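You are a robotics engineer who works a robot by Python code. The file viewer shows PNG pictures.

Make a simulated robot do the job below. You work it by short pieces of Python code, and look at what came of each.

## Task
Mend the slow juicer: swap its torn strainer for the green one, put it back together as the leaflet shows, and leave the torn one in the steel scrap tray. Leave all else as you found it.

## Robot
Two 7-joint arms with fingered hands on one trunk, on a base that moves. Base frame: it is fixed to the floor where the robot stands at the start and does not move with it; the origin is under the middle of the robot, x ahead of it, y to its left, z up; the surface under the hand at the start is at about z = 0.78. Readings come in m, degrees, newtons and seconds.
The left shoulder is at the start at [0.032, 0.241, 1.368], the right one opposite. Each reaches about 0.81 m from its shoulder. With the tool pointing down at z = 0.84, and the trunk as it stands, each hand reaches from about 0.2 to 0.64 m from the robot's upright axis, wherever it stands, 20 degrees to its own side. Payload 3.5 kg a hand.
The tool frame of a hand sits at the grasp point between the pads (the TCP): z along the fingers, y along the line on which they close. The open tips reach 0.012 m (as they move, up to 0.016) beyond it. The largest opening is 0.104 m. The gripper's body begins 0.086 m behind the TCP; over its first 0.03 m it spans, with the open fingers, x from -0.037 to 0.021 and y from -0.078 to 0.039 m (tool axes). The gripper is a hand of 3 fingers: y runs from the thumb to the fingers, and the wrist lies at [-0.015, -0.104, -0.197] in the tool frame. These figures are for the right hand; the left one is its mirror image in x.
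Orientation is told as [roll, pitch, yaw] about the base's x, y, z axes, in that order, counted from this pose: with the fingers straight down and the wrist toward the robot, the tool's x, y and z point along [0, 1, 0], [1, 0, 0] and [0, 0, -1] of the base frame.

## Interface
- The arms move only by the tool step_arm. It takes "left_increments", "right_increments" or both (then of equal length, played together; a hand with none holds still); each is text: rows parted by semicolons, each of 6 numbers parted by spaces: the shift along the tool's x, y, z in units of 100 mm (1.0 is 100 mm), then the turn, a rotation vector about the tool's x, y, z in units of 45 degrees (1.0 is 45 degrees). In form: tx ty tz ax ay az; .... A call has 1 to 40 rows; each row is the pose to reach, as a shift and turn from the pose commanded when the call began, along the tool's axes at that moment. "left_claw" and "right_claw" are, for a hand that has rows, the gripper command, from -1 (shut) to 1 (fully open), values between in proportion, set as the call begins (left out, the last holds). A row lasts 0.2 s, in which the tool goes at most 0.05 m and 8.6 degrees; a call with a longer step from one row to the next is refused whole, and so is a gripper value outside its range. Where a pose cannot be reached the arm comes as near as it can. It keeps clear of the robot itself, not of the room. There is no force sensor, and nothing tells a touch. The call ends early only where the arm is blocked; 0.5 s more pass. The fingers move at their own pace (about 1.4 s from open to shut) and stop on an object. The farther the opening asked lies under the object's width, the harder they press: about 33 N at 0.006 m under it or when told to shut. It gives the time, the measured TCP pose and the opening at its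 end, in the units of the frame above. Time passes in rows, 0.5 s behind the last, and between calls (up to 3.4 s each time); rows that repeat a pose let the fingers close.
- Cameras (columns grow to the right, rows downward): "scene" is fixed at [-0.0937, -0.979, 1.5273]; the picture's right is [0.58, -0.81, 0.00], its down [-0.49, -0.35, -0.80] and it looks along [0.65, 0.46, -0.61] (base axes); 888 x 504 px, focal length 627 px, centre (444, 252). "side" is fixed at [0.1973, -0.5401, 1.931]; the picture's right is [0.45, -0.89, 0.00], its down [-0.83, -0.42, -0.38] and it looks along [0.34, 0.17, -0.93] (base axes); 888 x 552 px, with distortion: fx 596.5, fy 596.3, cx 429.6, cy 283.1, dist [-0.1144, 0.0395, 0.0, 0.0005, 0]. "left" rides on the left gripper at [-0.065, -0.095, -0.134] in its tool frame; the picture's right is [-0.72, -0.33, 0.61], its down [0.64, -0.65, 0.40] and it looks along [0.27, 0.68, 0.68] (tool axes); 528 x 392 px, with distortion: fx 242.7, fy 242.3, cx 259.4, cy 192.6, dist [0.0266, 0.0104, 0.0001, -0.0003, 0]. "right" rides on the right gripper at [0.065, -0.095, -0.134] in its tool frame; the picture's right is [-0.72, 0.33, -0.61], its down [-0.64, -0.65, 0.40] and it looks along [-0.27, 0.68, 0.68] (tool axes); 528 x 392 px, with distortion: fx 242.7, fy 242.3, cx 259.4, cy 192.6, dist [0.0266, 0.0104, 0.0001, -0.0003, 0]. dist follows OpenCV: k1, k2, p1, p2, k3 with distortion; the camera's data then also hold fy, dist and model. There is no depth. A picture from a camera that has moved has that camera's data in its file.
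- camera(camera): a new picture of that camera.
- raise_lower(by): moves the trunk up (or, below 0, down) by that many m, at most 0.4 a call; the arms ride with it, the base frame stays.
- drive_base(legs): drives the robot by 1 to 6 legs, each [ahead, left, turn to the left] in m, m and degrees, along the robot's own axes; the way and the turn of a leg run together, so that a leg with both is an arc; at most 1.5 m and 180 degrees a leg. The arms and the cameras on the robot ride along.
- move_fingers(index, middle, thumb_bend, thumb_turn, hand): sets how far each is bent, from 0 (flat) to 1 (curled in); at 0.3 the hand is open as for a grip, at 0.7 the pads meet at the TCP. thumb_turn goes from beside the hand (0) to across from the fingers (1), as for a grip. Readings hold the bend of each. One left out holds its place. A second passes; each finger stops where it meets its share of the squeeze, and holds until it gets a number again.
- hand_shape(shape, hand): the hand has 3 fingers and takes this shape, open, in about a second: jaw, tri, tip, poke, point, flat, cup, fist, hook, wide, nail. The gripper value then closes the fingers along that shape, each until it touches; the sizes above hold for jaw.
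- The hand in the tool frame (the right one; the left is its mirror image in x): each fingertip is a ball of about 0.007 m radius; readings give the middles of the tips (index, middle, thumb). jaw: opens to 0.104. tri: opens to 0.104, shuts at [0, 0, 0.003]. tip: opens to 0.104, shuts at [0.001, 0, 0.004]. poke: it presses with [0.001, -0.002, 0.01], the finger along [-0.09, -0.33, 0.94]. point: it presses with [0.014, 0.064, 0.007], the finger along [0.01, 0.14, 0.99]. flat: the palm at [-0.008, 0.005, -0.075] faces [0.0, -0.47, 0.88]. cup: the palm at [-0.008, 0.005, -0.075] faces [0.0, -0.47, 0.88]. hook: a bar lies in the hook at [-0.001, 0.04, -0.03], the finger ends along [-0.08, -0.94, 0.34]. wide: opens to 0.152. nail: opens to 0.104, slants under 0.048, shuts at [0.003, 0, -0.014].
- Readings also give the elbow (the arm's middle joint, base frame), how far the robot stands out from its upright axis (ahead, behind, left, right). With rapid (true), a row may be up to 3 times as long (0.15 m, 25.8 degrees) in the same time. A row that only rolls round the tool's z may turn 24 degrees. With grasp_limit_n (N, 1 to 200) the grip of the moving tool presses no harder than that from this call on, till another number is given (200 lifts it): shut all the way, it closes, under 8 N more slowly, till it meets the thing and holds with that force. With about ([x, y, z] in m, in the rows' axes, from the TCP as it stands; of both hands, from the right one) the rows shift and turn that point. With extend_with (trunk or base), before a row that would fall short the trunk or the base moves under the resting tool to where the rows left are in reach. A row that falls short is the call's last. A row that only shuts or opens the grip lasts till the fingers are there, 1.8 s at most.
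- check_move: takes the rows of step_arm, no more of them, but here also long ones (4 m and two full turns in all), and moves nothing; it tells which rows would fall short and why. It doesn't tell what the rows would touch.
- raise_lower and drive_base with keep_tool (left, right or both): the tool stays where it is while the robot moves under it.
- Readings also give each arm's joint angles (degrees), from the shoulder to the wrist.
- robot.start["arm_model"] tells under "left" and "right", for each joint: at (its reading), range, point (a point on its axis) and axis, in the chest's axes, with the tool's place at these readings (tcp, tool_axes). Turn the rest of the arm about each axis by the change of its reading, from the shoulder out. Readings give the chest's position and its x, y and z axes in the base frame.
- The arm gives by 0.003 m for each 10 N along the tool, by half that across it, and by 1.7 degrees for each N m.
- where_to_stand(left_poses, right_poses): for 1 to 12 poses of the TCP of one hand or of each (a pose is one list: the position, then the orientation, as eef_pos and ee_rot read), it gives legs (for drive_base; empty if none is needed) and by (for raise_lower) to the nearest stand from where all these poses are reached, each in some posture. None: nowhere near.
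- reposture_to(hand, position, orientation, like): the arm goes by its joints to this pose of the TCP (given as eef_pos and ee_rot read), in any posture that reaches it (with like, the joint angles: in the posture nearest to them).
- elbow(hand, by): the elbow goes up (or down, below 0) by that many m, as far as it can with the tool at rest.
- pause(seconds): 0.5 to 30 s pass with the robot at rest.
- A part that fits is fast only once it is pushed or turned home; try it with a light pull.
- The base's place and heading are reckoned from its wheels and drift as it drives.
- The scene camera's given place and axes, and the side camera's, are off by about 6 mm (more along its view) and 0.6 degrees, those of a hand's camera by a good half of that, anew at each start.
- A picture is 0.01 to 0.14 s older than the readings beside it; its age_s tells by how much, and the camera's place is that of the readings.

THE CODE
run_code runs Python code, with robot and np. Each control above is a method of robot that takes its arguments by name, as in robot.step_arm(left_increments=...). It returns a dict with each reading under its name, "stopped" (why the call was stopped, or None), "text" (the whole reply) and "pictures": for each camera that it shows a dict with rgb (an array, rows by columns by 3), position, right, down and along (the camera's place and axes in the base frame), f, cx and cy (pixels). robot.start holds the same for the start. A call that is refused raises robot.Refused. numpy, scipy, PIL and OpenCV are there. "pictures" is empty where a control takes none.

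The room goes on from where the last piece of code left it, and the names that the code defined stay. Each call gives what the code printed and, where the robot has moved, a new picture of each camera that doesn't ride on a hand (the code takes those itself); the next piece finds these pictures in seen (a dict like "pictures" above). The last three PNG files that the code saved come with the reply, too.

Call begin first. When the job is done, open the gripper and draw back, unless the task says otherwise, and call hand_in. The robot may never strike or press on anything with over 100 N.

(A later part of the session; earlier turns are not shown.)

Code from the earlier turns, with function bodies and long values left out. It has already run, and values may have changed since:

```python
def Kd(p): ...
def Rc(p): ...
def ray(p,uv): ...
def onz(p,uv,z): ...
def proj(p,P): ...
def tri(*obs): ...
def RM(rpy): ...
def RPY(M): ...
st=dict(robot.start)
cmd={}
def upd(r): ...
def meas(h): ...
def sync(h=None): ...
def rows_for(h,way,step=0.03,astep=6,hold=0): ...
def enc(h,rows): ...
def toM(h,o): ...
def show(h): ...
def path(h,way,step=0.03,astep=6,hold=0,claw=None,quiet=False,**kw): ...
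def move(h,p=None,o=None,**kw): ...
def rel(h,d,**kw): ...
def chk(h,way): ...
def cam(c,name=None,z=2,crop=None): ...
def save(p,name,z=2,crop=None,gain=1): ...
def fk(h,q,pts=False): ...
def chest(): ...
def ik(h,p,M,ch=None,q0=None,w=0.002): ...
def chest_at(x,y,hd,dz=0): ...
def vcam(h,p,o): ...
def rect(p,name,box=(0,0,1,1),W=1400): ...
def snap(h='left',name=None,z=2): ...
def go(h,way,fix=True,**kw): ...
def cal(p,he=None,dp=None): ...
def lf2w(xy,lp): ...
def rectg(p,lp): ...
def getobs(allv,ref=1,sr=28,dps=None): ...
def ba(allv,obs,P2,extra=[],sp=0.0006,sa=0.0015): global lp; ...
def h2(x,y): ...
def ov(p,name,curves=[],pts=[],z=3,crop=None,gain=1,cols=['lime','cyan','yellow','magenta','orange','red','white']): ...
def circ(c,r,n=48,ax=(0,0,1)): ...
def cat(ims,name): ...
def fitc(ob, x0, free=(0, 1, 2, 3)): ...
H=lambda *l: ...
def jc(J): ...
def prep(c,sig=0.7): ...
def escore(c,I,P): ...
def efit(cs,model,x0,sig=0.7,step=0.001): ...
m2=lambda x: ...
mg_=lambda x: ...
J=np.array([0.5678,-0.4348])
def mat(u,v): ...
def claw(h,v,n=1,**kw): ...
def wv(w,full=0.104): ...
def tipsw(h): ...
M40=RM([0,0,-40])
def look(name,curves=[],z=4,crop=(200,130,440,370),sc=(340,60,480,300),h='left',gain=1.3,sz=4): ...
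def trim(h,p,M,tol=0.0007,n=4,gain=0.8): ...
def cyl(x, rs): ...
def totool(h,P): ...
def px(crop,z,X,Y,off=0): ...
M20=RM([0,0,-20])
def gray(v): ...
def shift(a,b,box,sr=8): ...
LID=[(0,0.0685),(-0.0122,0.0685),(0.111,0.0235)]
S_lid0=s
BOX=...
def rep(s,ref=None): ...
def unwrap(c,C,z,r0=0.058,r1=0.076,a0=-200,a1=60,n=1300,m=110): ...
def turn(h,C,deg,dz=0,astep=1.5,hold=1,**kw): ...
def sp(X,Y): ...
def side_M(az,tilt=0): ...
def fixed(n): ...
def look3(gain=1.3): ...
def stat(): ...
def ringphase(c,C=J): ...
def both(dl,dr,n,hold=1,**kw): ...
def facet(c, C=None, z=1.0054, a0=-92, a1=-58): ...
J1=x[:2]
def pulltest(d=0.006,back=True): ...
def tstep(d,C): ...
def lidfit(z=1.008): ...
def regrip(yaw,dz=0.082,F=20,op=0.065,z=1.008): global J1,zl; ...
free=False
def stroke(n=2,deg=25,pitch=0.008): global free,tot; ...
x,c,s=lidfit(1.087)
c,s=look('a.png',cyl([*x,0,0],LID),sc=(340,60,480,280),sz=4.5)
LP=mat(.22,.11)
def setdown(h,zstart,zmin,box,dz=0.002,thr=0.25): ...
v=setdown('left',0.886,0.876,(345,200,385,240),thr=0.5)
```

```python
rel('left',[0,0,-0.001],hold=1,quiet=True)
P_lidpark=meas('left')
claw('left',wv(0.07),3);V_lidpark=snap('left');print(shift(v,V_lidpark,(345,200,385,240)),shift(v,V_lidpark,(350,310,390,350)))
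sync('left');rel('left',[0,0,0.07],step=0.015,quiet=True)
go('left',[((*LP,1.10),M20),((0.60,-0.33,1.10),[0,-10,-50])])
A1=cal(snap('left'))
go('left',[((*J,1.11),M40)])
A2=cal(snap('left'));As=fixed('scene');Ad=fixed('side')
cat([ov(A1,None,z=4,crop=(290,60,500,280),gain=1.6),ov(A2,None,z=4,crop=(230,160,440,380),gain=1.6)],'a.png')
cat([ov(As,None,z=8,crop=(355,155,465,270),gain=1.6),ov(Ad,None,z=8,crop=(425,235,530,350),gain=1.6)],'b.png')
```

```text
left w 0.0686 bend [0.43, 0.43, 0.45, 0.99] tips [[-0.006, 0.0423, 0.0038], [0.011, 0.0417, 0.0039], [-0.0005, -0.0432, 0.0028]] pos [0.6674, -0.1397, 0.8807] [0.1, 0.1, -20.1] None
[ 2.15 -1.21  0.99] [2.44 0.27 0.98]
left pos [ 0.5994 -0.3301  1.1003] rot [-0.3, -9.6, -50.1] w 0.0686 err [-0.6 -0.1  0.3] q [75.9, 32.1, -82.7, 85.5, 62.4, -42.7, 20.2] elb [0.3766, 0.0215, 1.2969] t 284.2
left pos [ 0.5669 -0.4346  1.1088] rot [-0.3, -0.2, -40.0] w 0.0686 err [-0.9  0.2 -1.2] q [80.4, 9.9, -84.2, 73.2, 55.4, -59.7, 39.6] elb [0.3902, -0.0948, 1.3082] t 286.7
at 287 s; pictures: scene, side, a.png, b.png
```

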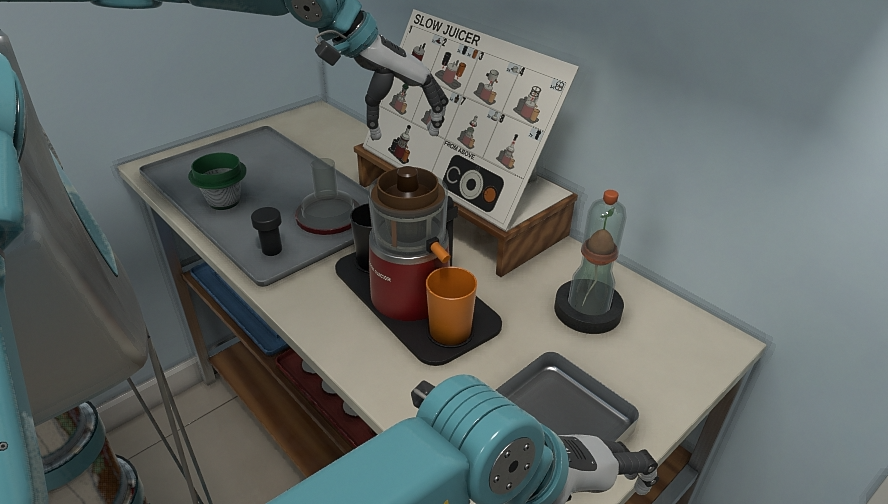

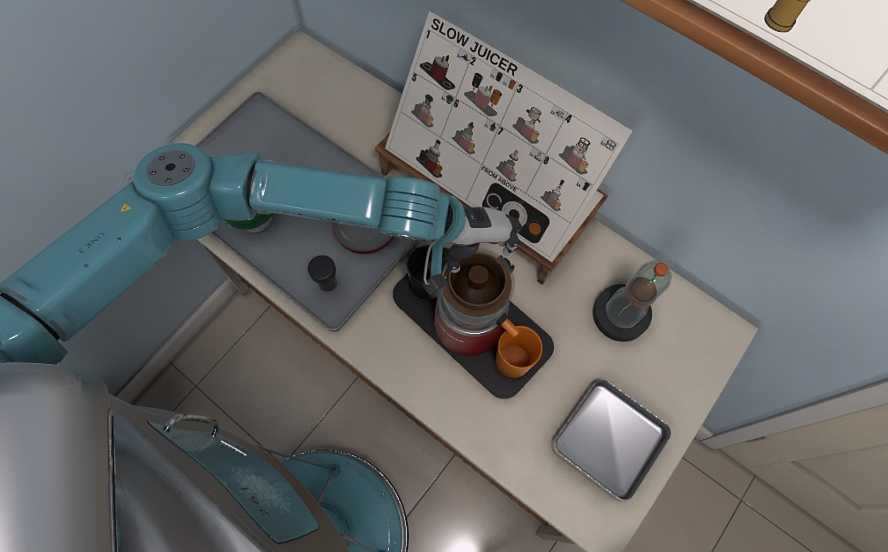

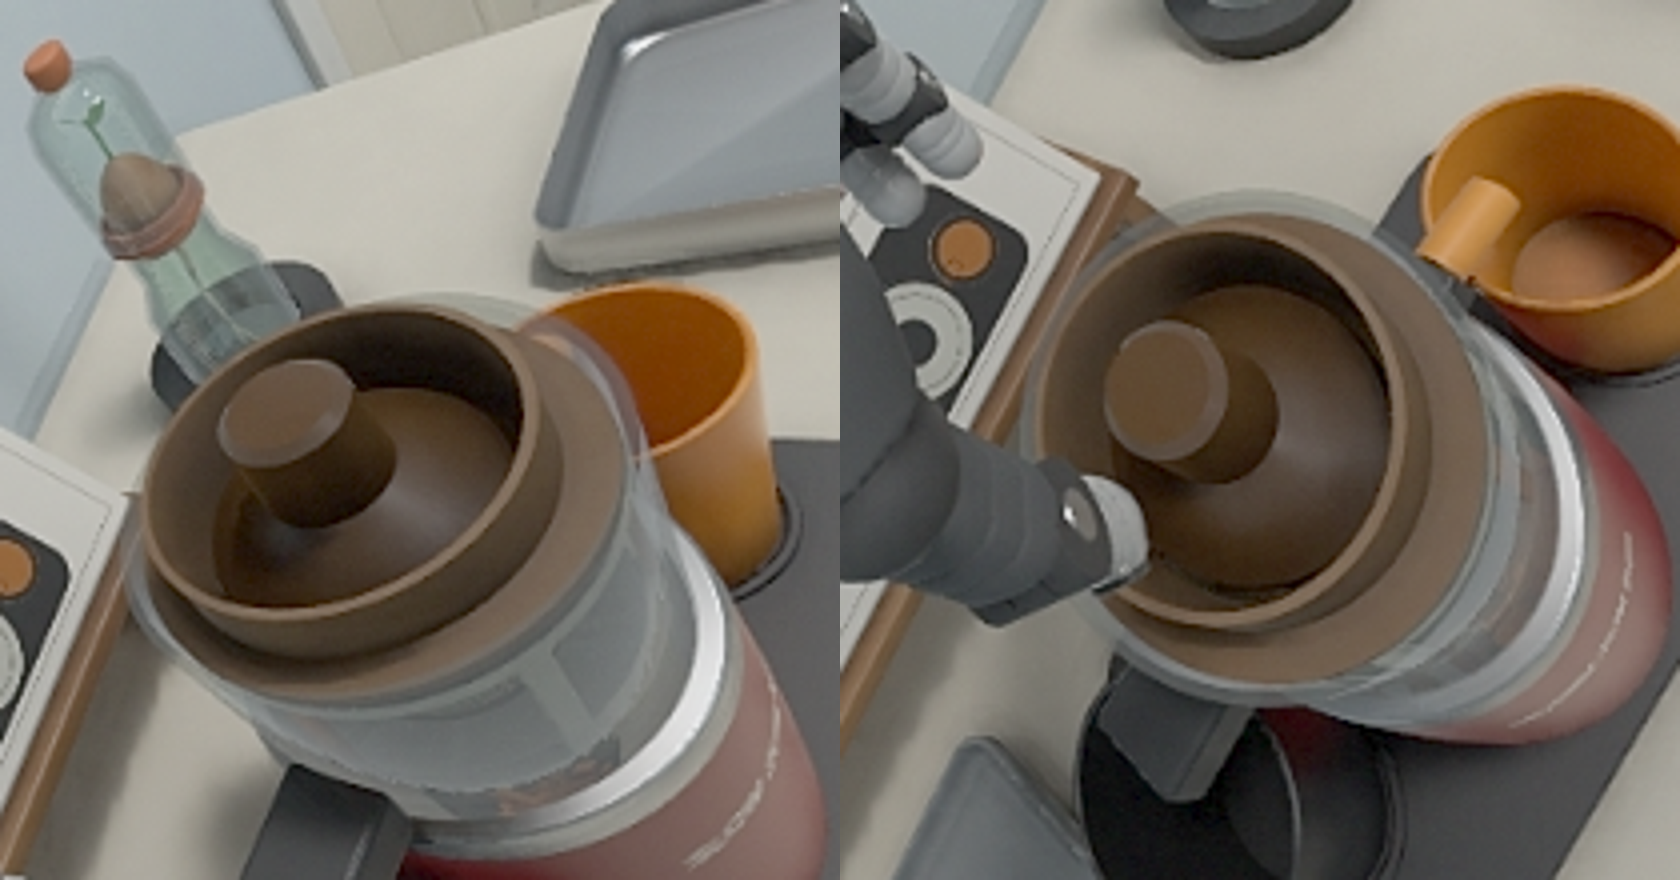

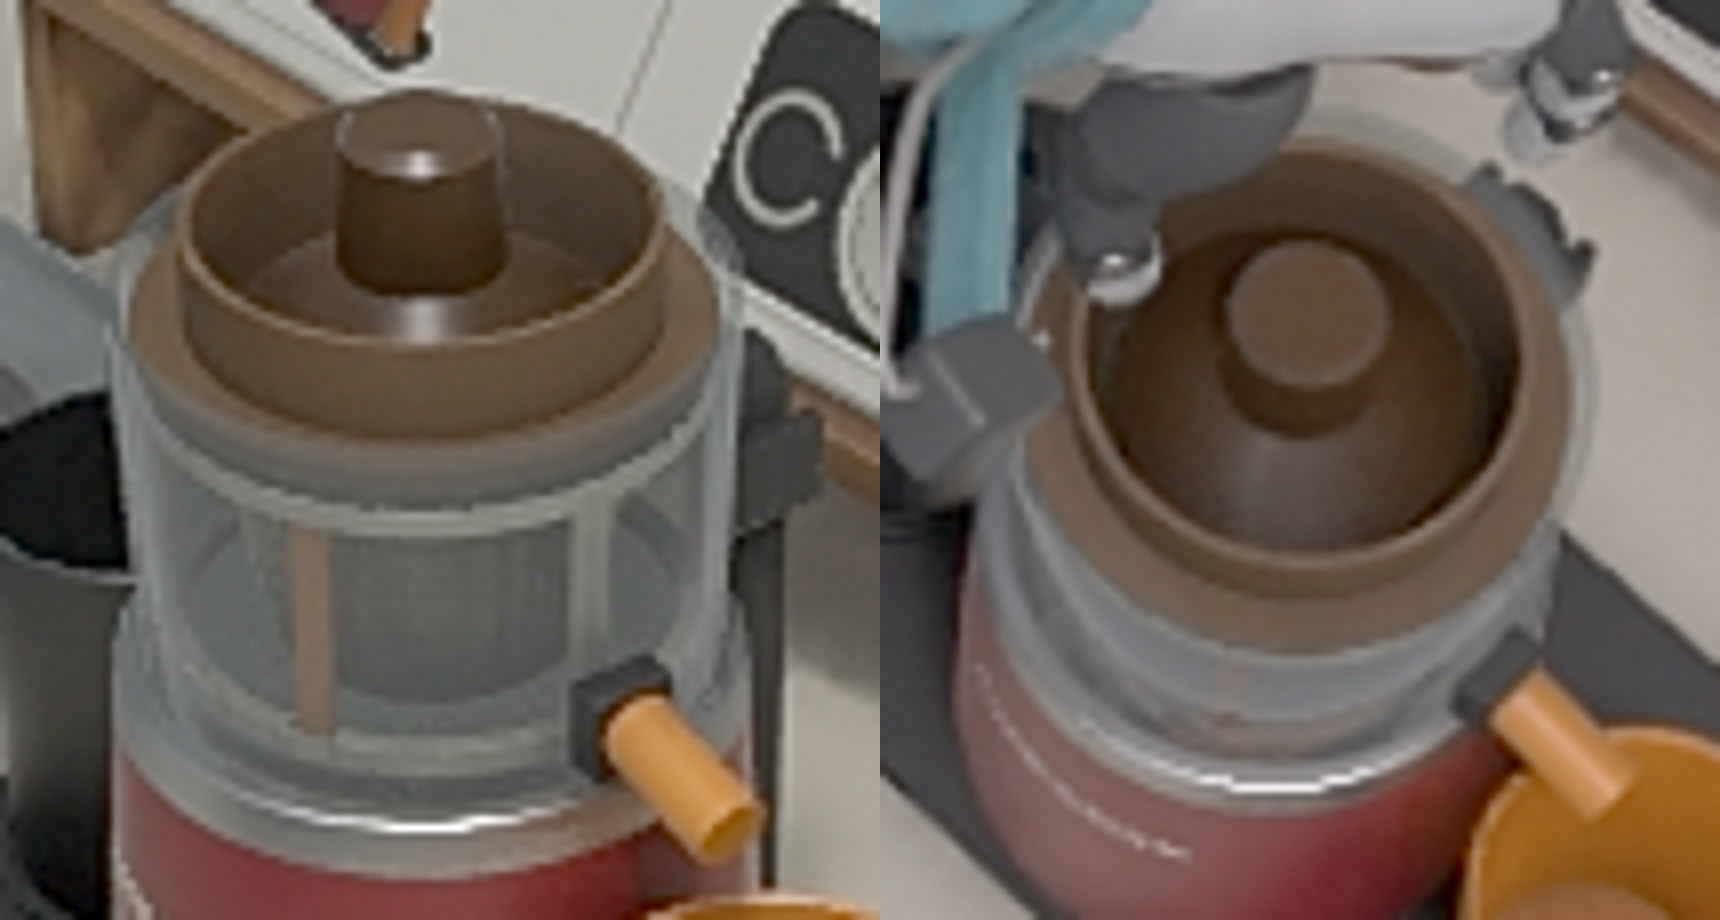

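```python
ca=(290,60,500,280);cb=(230,160,440,380);cs_=(355,155,465,270);cd=(425,235,530,350)
k1,e=fitc([(A1,[px(ca,4,*u) for u in [(219,430),(250,378),(305,359),(354,385),(320,448),(255,467)]]),(A2,[px(cb,4,*u,840) for u in [(1105,390),(1130,335),(1185,322),(1228,385),(1200,445),(1150,458)]]),(Ad,[px(cd,8,*u,880) for u in [(1228,312),(1308,239),(1390,312),(1308,385)]])],[*J,1.04,0.016]);print('knob top',k1,e)
k2,e=fitc([(A1,[px(ca,4,*u) for u in [(280,518),(315,527),(370,500),(396,460)]]),(A2,[px(cb,4,*u,840) for u in [(1279,410),(1262,458),(1210,483),(1260,368)]]),(As,[px(cs_,8,*u) for u in [(337,255),(420,294),(506,255)]])],[*k1[:2],1.015,0.017],free=(2,3));print('knob base',k2,e)
k3,e=fitc([(A1,[px(ca,4,*u) for u in [(400,387),(470,405),(512,450),(215,550),(228,505)]]),(A2,[px(cb,4,*u,840) for u in [(1250,286),(1320,305),(1370,355),(1290,578),(1200,575)]])],[*k1[:2],1.003,0.04],free=(2,3));print('auger rim',k3,e)
T1,sc_=efit([A1,A2,As,Ad],lambda x:[circ([x[0],x[1],x[2]],x[3],120)],[*J1,1.024,0.0455]);print('collar',T1,sc_)
T2,sc_=efit([A1,A2,As,Ad],lambda x:[circ([x[0],x[1],x[2]],x[3],120)],[*J1,1.002,0.059]);print('flange',T2,sc_)
cu=[circ(x[:3],x[3]) for x in(k1,k2,k3,T1,T2)]+[circ([*T1[:2],1.004],0.0625)]
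cat([ov(A1,None,cu,z=6,crop=(310,120,460,250),gain=1.6),ov(A2,None,cu,z=6,crop=(265,200,405,345),gain=1.6)],'a.png')
cat([ov(As,None,cu,z=8,crop=cs_,gain=1.6),ov(Ad,None,cu,z=8,crop=cd,gain=1.6)],'b.png')
```

```text
knob top [ 0.5669 -0.4346  1.0413  0.016 ] [ 0.2  0.7 -0.1  0.1 -0.  -0.1 -0.6 -0.7 -0.7 -0.3  0.2  0.5 -0.2  0.
  1.   0. ]
knob base [ 0.5669 -0.4346  1.013   0.016 ] [-0.1 -0.7 -2.  -0.5 -0.1 -0.2  0.9 -0.4  0.   1.4  1.8]
auger rim [ 0.5669 -0.4346  0.9987  0.0374] [ 1.   0.2 -0.2  0.4 -1.5 -0.2 -0.1 -0.1 -0.3  0.7]
collar [ 0.5683 -0.4348  1.0205  0.0457] 0.8054563202371378
flange [ 0.5667 -0.4347  1.0022  0.0581] 0.5312618218744369
at 287 s; pictures: a.png, b.png
```

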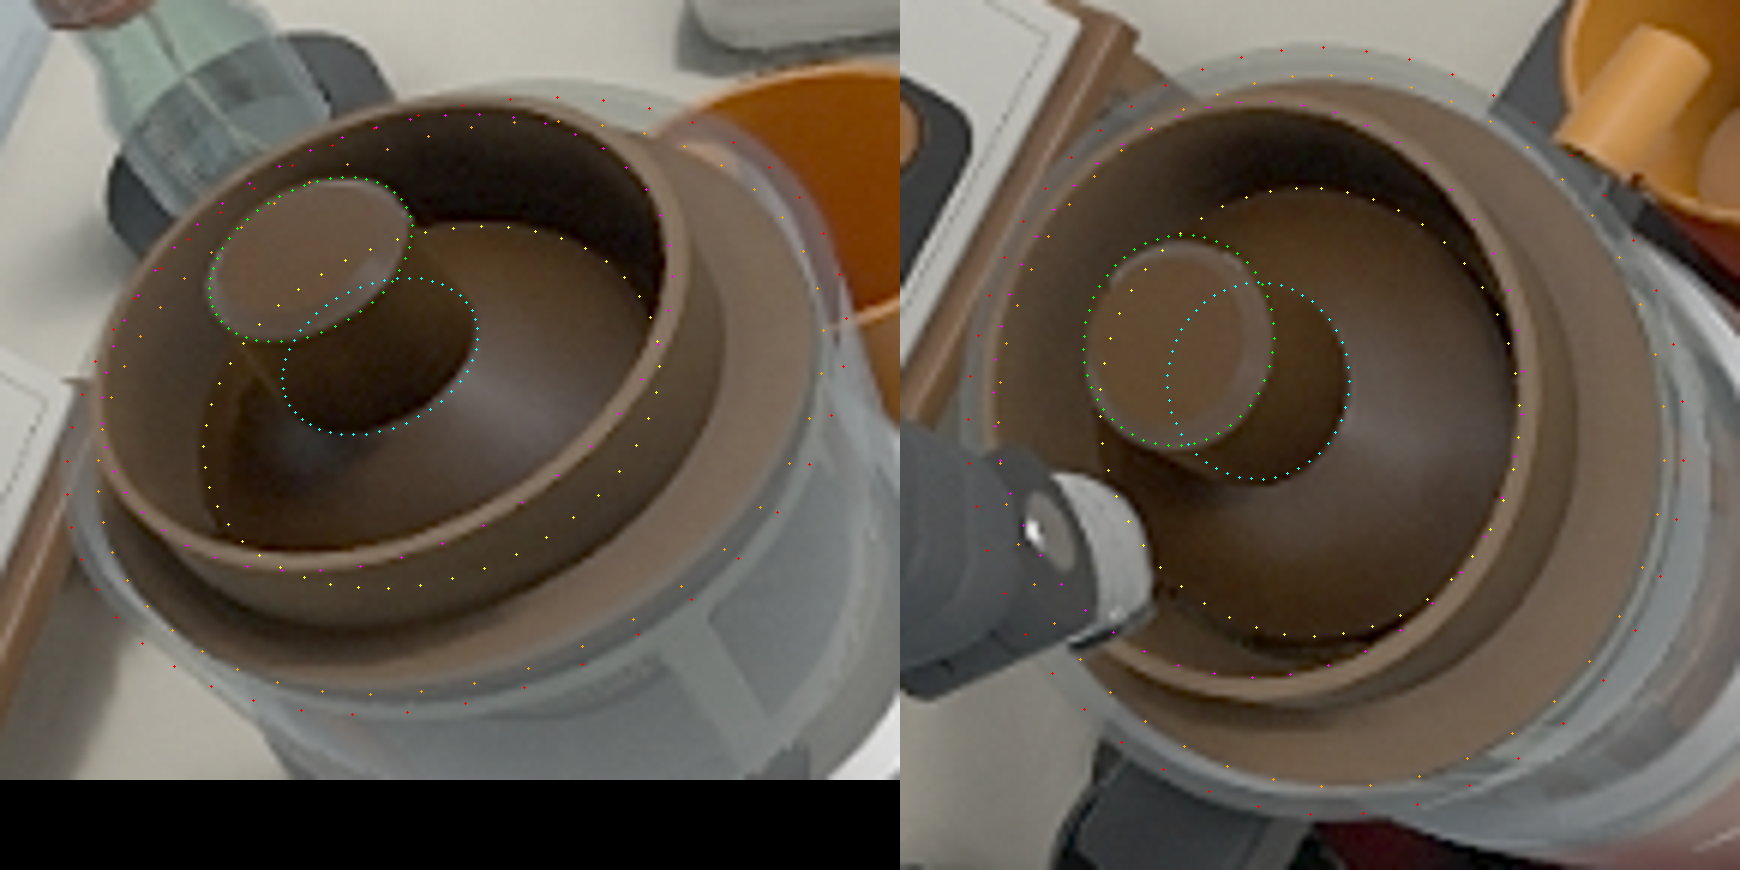

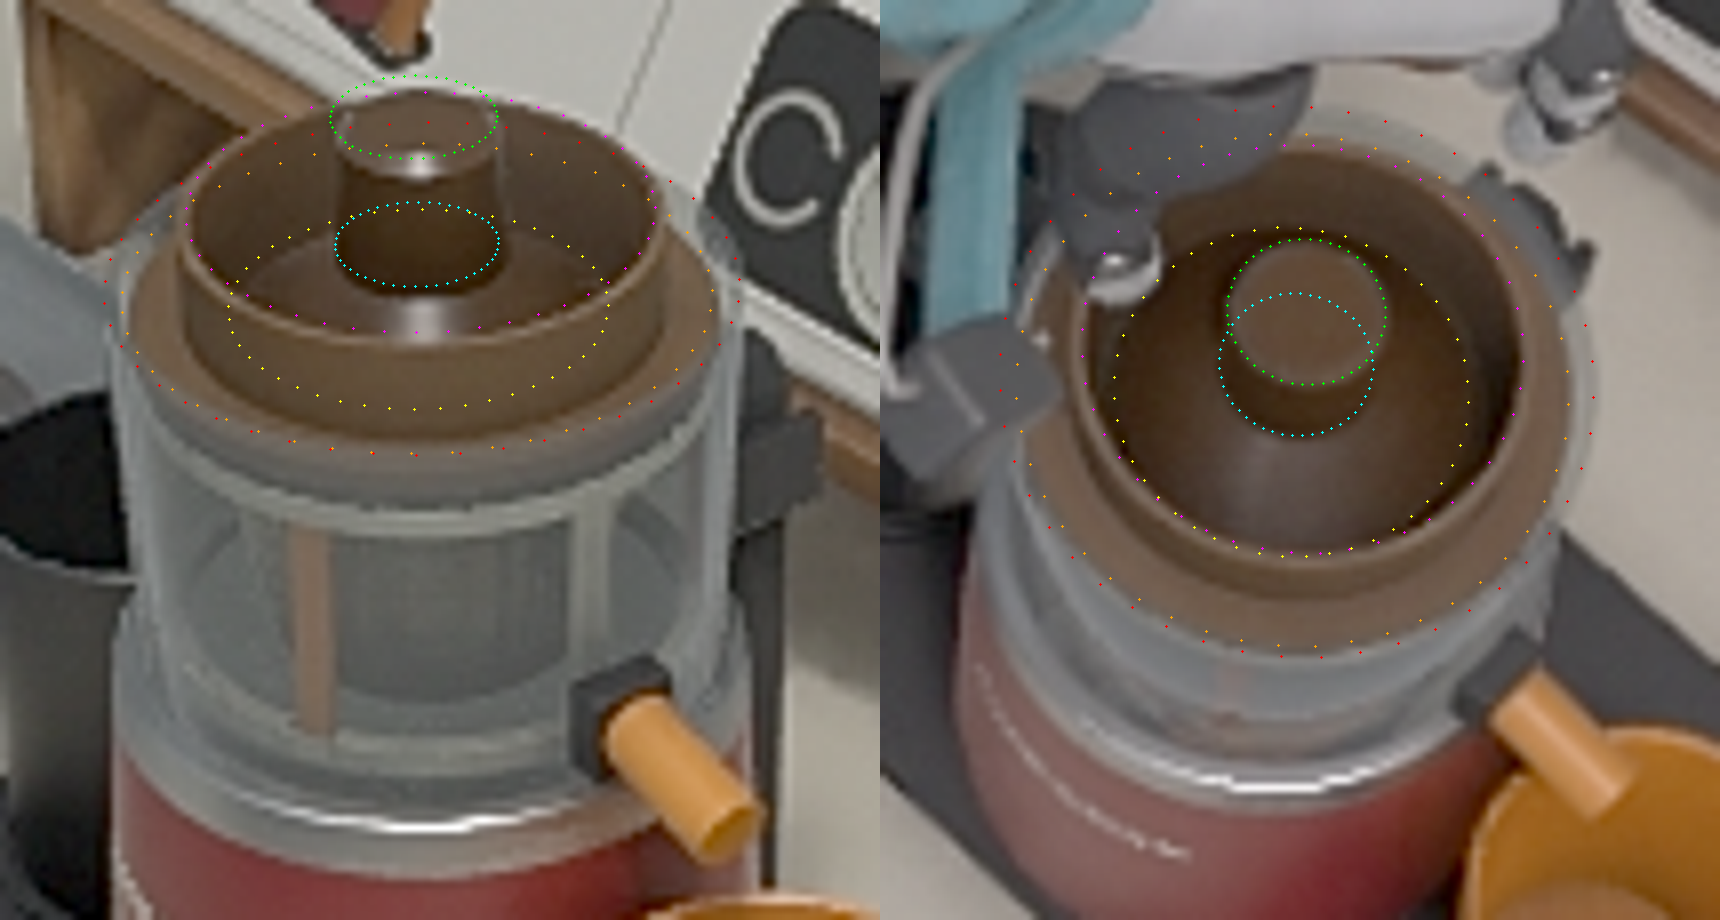

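```python
K=np.array([0.5674,-0.4347])
claw('left',wv(0.048),3)
pg=np.r_[K,1.0265]-M40@np.array([0.002,-0.002,0])
go('left',(np.r_[pg[:2],1.06],M40),step=0.015,fix=False,quiet=True);trim('left',np.r_[pg[:2],1.06],M40,tol=0.001,n=2)
go('left',(pg,M40),step=0.008,fix=False);trim('left',pg,M40,tol=0.001,n=2)
AU=[(0,0.016),(-0.028,0.016),(-0.042,0.0374)]
c,s=look('a.png',cyl([*K,1.0405,0,0],AU),sc=(350,110,470,280),sz=5.5,gain=1.6)
claw('left',-1,8,grasp_limit_n=14)
sync('left');P_aug=meas('left');V_aug0=snap('left');S_aug0=fixed('scene')
rel('left',[0,0,0.012],step=0.002,hold=1)
c,s=look('b.png',cyl([*K,1.0405+0.012,0,0],AU),sc=(350,110,470,280),sz=5.5,gain=1.6)
print('collar',shift(S_aug0,s,(378,195,435,215)),'spout',shift(S_aug0,s,BOX['spout']),st['left_fingertips'])
```

```text
left w 0.0481 bend [0.52, 0.51, 0.51, 1.0] tips [[-0.0071, 0.0305, 0.0039], [0.0113, 0.0309, 0.004], [-0.0004, -0.0319, 0.0028]] pos [0.5672, -0.4349, 1.1089] [-0.1, -0.4, -40.1] None
  trim [ 1.   0.1 -0.2] [0.1, 0.0, -40.1]
left pos [ 0.5673 -0.4383  1.0273] rot [-0.1, 0.1, -39.6] w 0.0481 err [-0.3 -0.8  0.8] q [73.3, 6.7, -88.1, 65.1, 50.3, -51.4, 40.1] elb [0.3781, -0.1105, 1.2712] t 291.4
  trim [ 1.5  0.2 -0.3] [-0.1, 0.1, -40.2]
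  trim [-0.9  0.5  1. ] [0.0, 0.0, -40.1]
left w 0.0281 bend [0.61, 0.6, 0.59, 1.0] tips [[-0.0068, 0.0196, 0.0028], [0.0109, 0.0198, 0.0044], [0.0006, -0.0216, 0.0035]] pos [0.5666, -0.4371, 1.0272] [0.0, 0.0, -40.1] None
left pos [ 0.568  -0.437   1.0379] rot [0.0, 0.1, -40.1] w 0.0268 err [ 1.4  0.1 -1.3] q [74.1, 7.3, -87.4, 66.3, 51.2, -52.4, 39.3] elb [0.3793, -0.1073, 1.2776] t 296.8
collar [ 0.03 -0.09  0.98] spout [-0.12 -0.02  1.  ] [[-0.0056, 0.0189, 0.0035], [0.0127, 0.0195, 0.0036], [0.0006, -0.0216, 0.0035]]
at 297 s; pictures: scene, side, a.png, b.png
```

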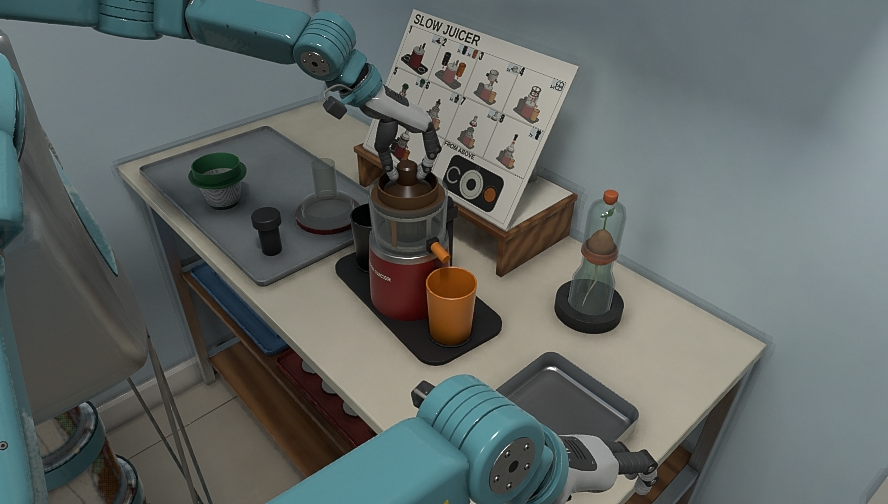

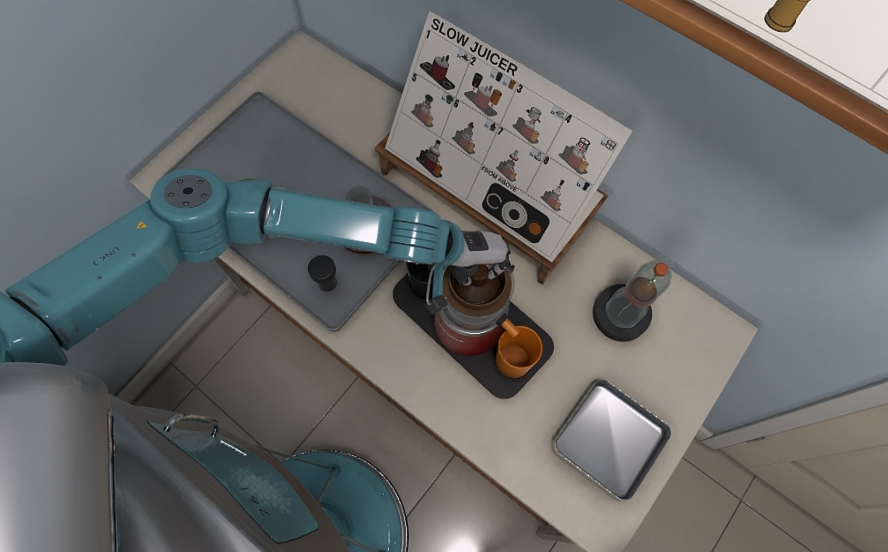

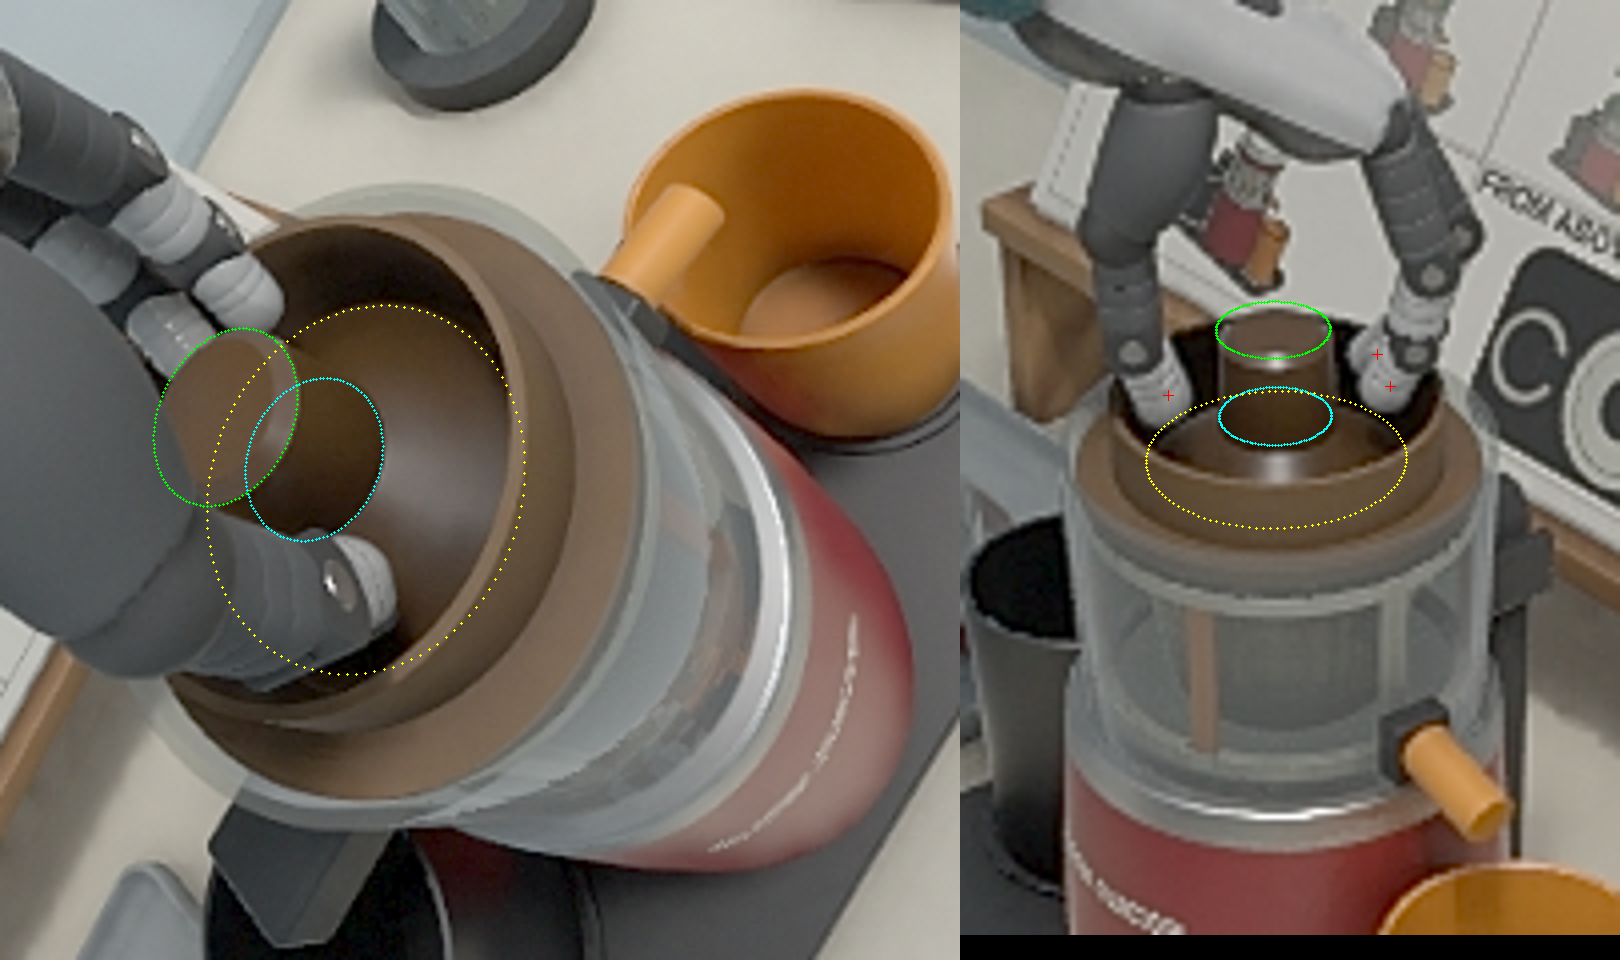

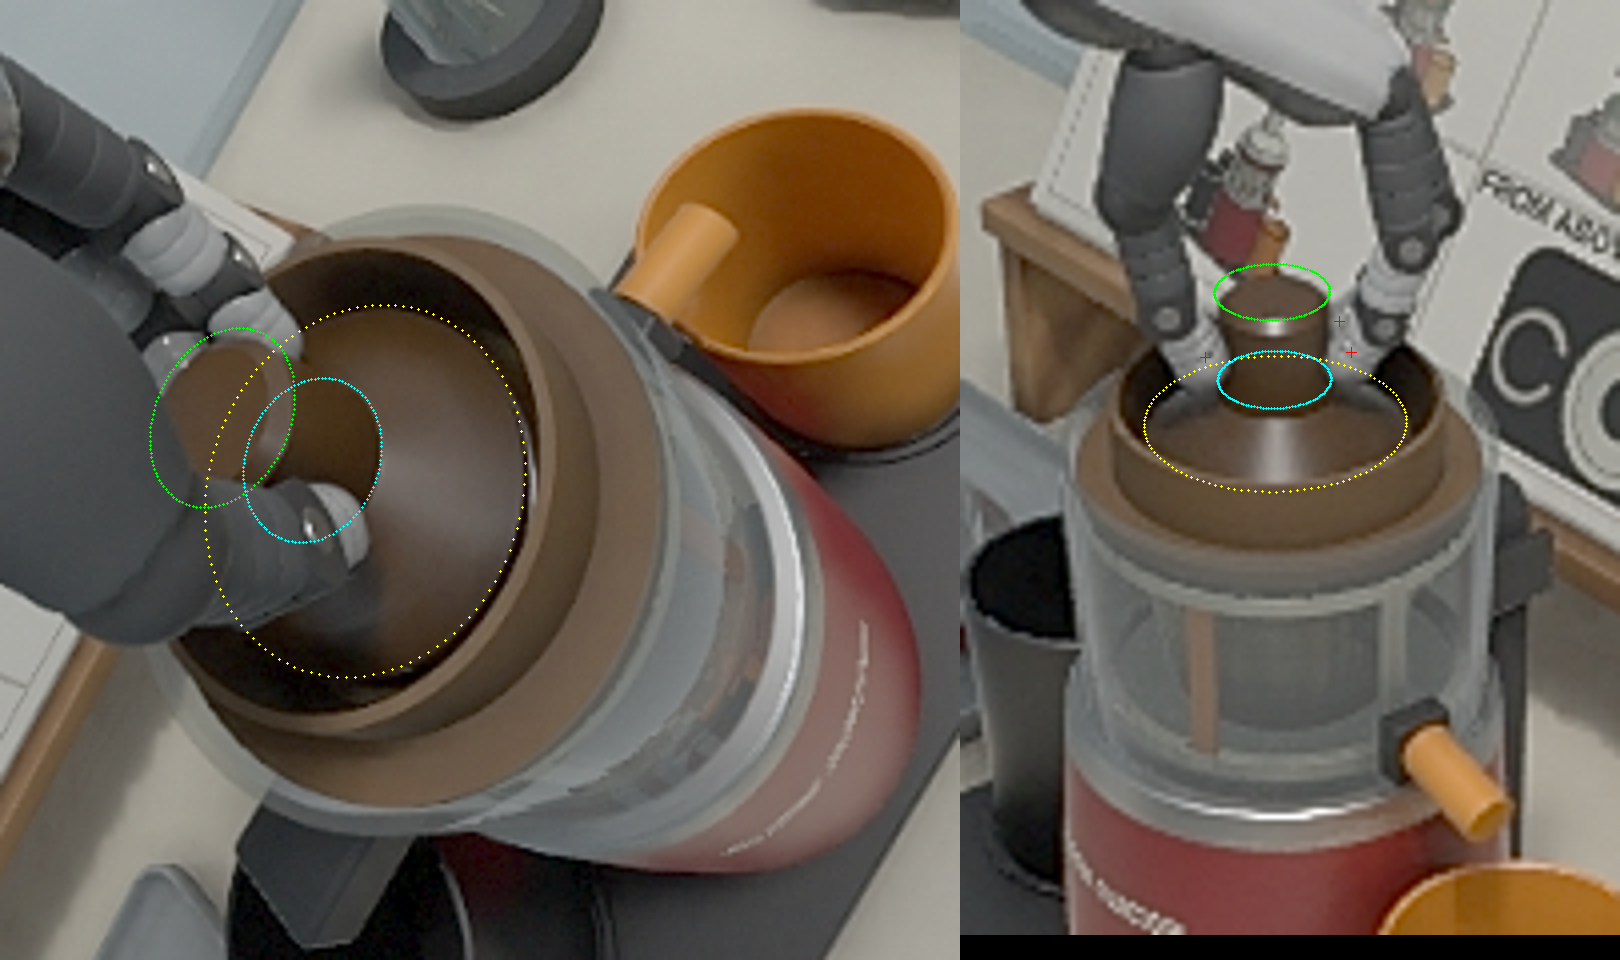

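```python
rel('left',[0,0,0.04],step=0.005,quiet=True)
v=snap('left');s=fixed('scene');print(shift(V_aug0,v,(262,215,300,255)),'collar',shift(S_aug0,s,(378,200,435,215)),st['left_fingertips'])
rel('left',[0,0,0.07],step=0.008)
c,s=look('a.png',cyl([*K,1.0405+0.122,0,0],AU),sc=(350,60,470,240),sz=6,gain=1.6)
print(shift(V_aug0,c,(262,215,300,255)),st['left_fingertips']);V_augheld=c;S_augheld=s;P_augheld=meas('left')
```

```text
[-0.01  0.8   0.87] collar [ 0. -0.  1.] [[-0.0056, 0.0189, 0.0035], [0.0127, 0.0195, 0.0036], [0.0006, -0.0216, 0.0035]]
left pos [ 0.566  -0.4379  1.1482] rot [0.0, 0.1, -40.1] w 0.0268 err [-0.6 -0.8 -1. ] q [84.1, 9.4, -82.0, 73.6, 58.7, -63.9, 38.5] elb [0.3944, -0.0981, 1.3313] t 300.9
[-0.07  0.82  0.89] [[-0.0056, 0.0189, 0.0035], [0.0127, 0.0195, 0.0036], [0.0006, -0.0216, 0.0035]]
at 301 s; pictures: scene, side, a.png
```

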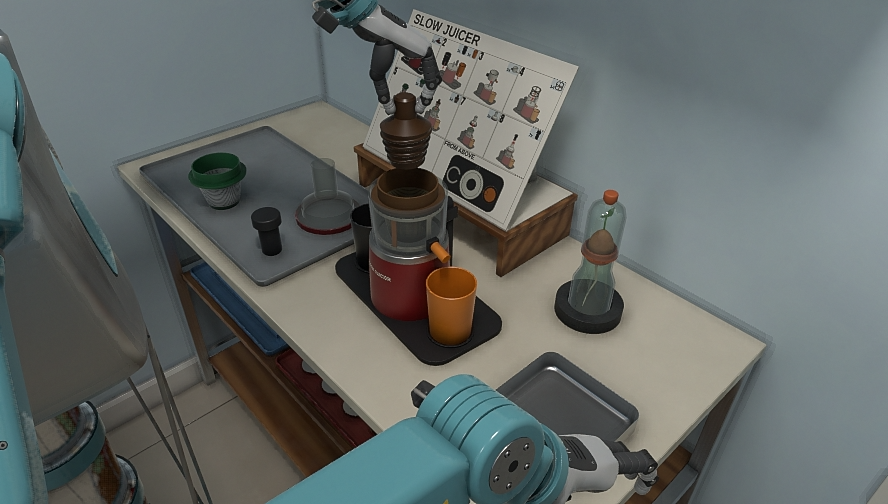

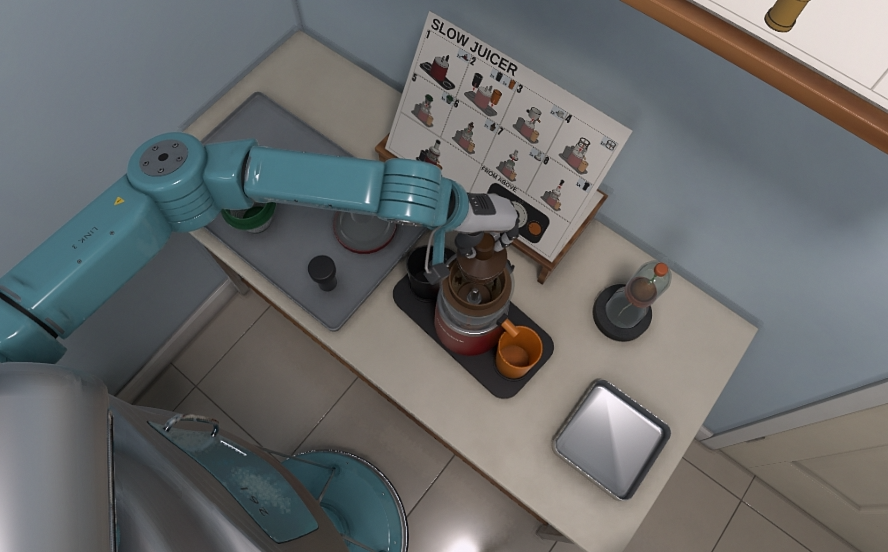

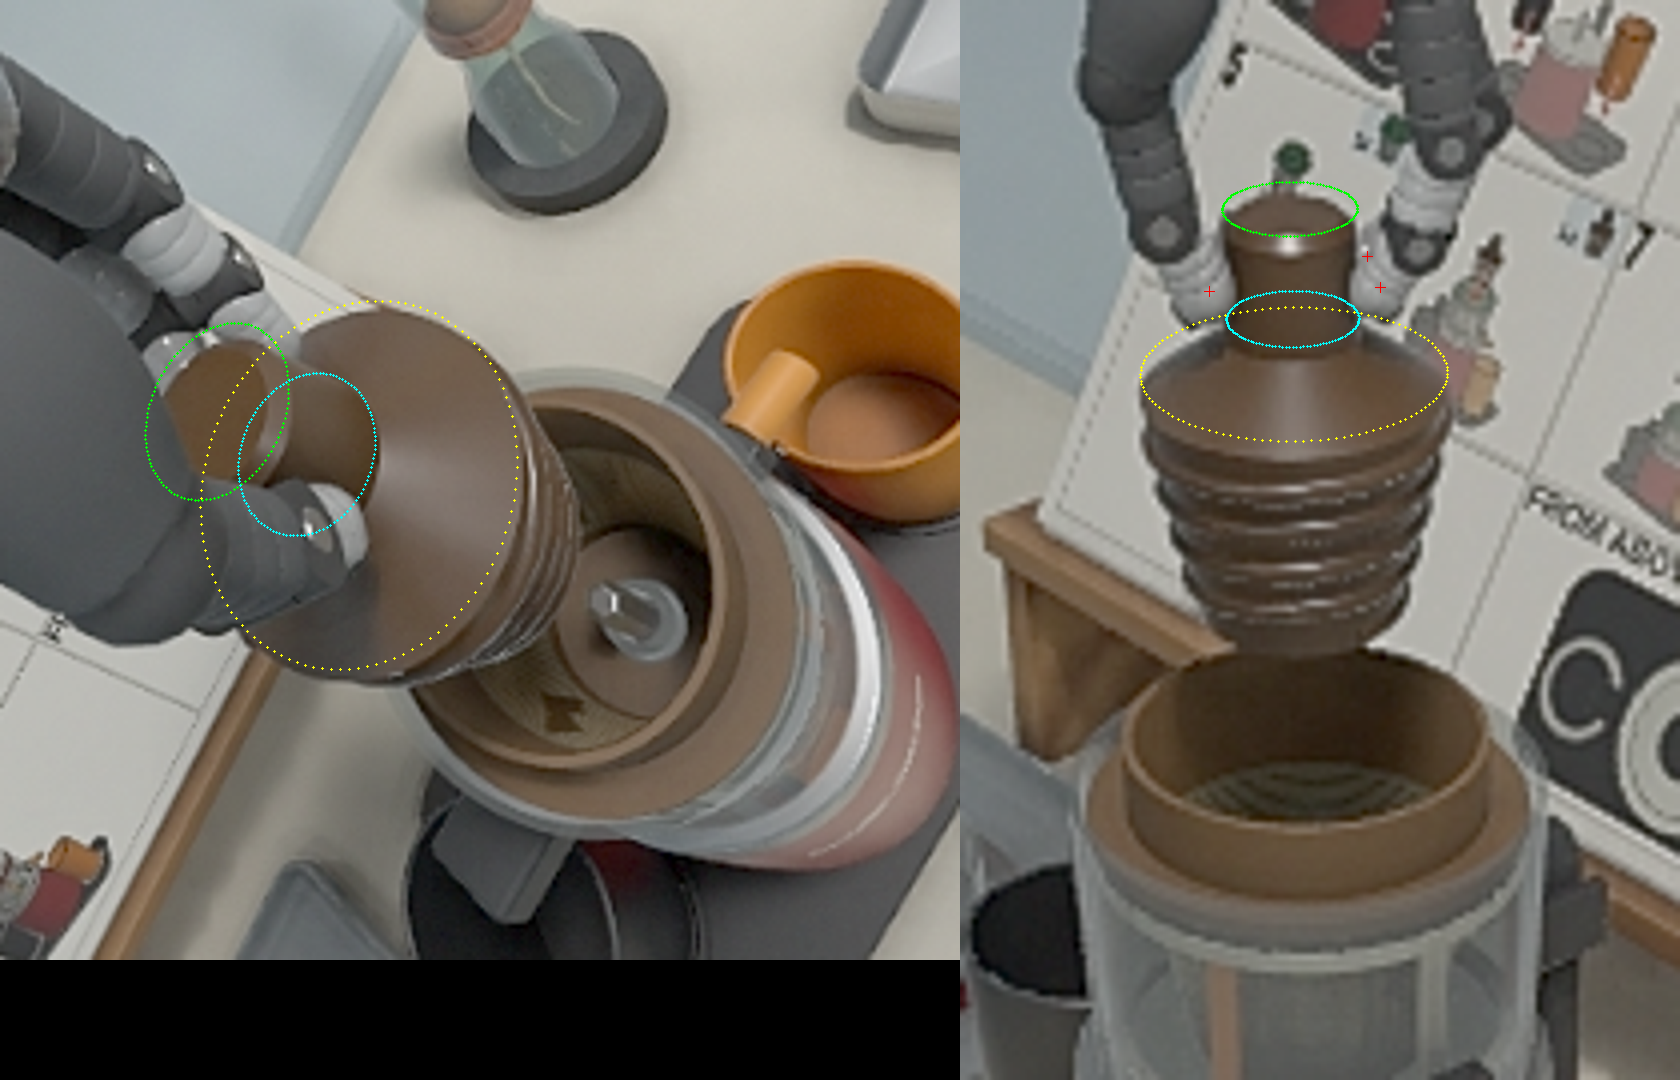

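```python
cs_=(350,60,470,240)
b,e=fitc([(s,[px(cs_,6,*u,960) for u in [(1205,620),(1240,647),(1300,657),(1360,647),(1396,620)]])],[0.566,-0.4355,1.06,0.024],free=(2,3));print(b,e,totool('left',b[:3]))
AP=mat(.06,.175);print(AP)
go('left',[((0.55,-0.30,1.15),[0,0,-32]),((*AP,1.10),M20),((*AP,0.91),M20)],step=0.02,astep=4)
c,s=look('a.png',[],sc=(190,130,330,280),sz=6,gain=1.5)
```

```text
[ 0.566  -0.4355  1.0563  0.0248] [-0.4 -0.2  0.   0.2  0.4] [ 0.0018 -0.0014  0.0919]
[ 0.5231 -0.0433]
left pos [ 0.5231 -0.0442  0.9102] rot [-0.1, -0.5, -19.7] w 0.025 err [ 0.  -0.9  0.2] q [51.4, 64.1, -88.4, 97.0, 27.7, -30.4, 59.2] elb [0.2598, 0.167, 1.2623] t 308.7
at 309 s; pictures: scene, side, a.png
```

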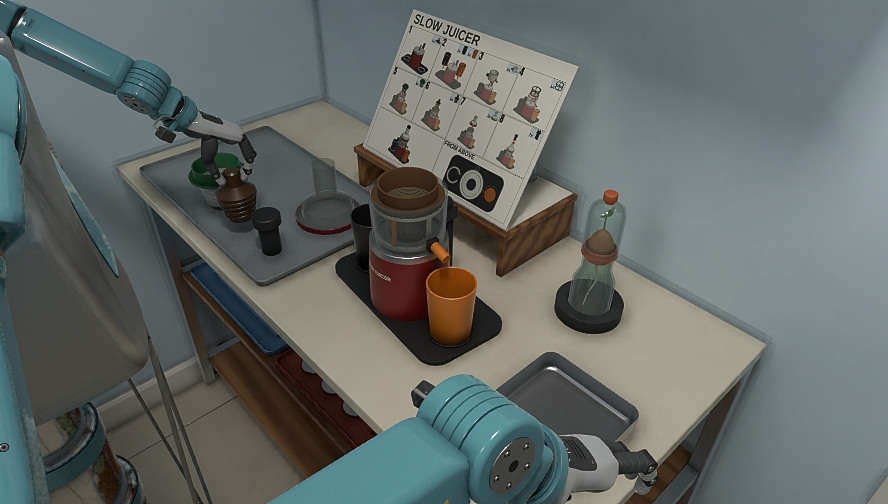

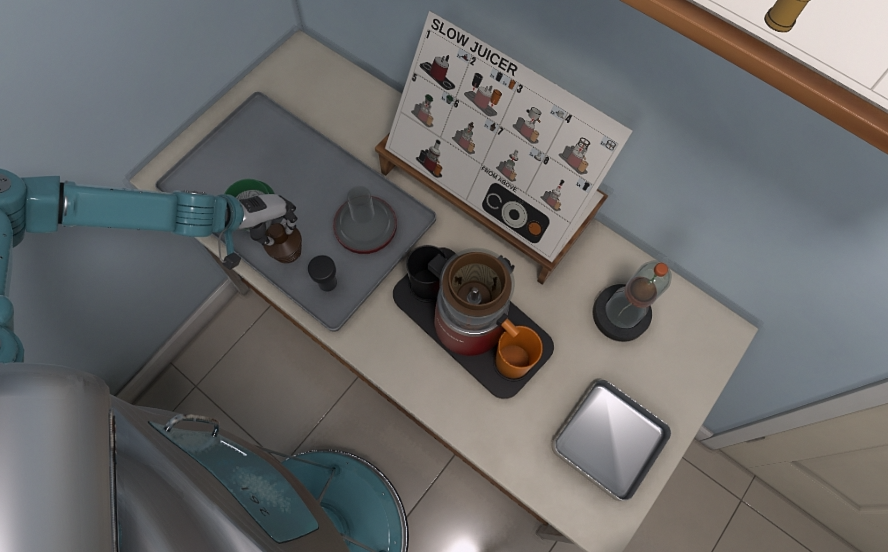

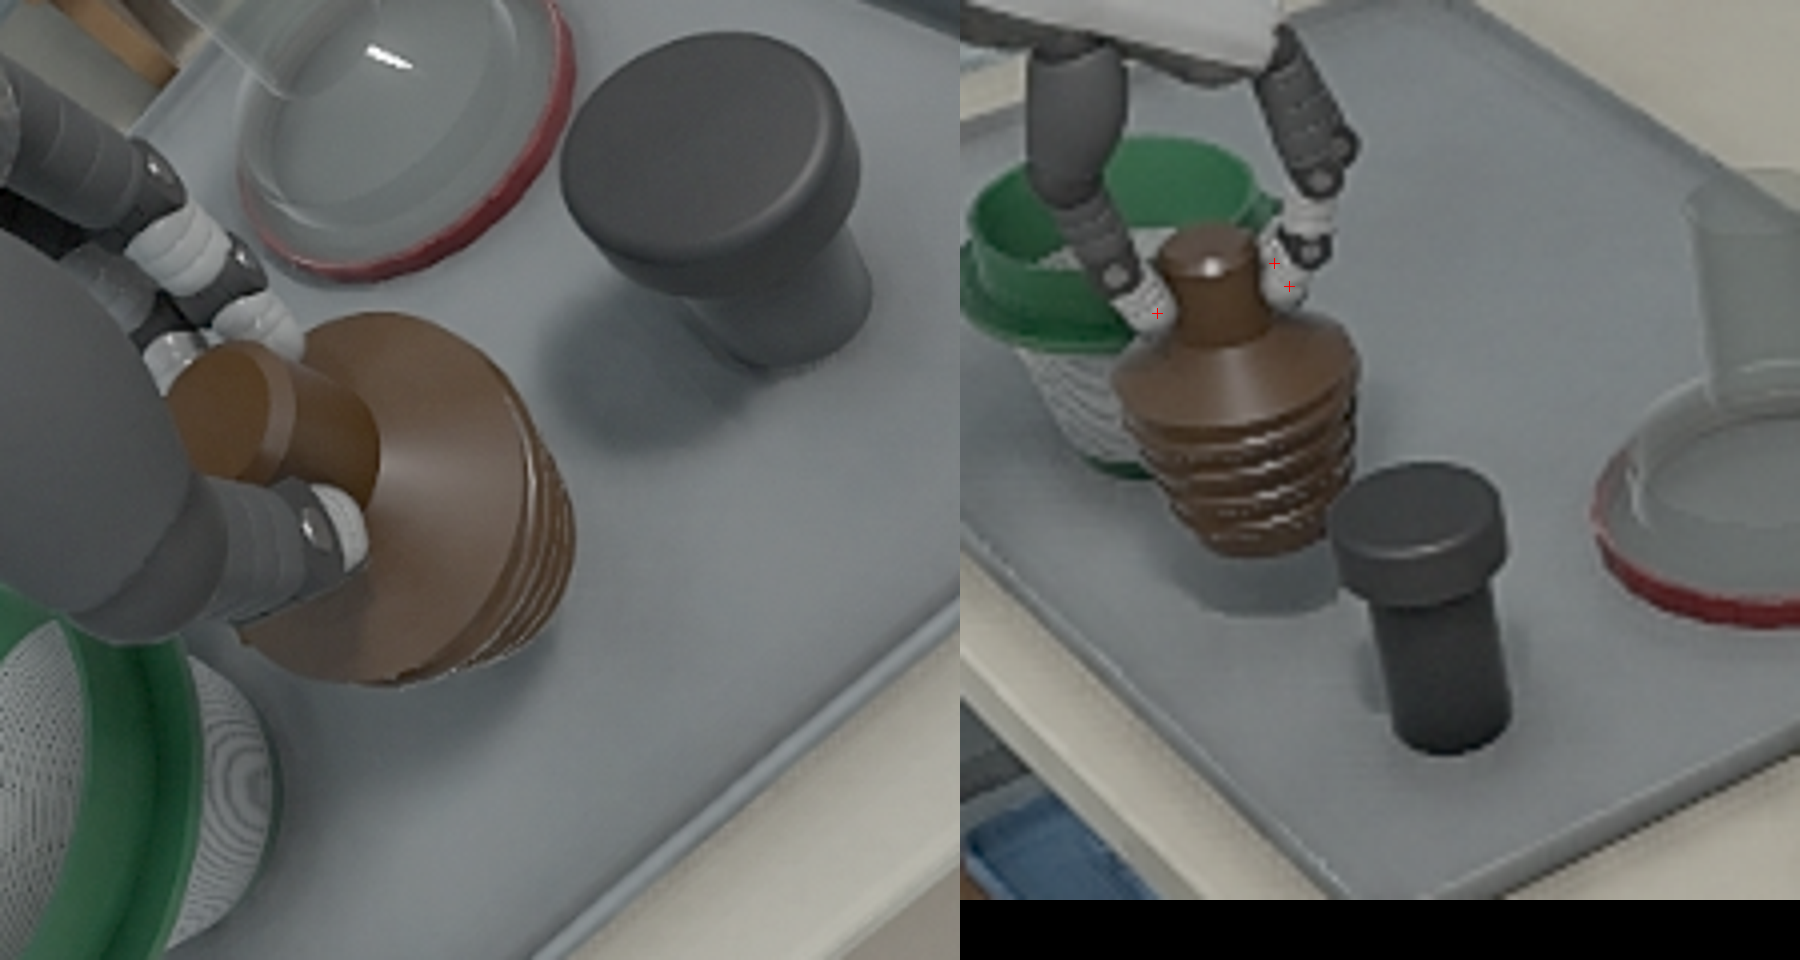

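```python
v=setdown('left',0.884,0.871,(262,215,300,255),thr=0.2)
save(v,'a.png',4,(200,130,440,370),1.4)
```

```text
0.883 [0.5218, -0.0433, 0.8829] [0.2, -0.1, -20.2] 0.025 [0.03 0.   1.  ]
0.881 [0.5221, -0.0427, 0.88] [0.0, -0.1, -20.3] 0.025 [ 0.02 -0.    1.  ]
0.879 [0.5237, -0.0413, 0.8775] [0.1, 0.1, -20.1] 0.025 [ 0.04 -0.03  1.  ]
0.877 [0.5228, -0.043, 0.8782] [0.1, 0.1, -20.1] 0.025 [ 0.93 -1.04  0.98]
touch
at 312 s; pictures: scene, side, a.png
```

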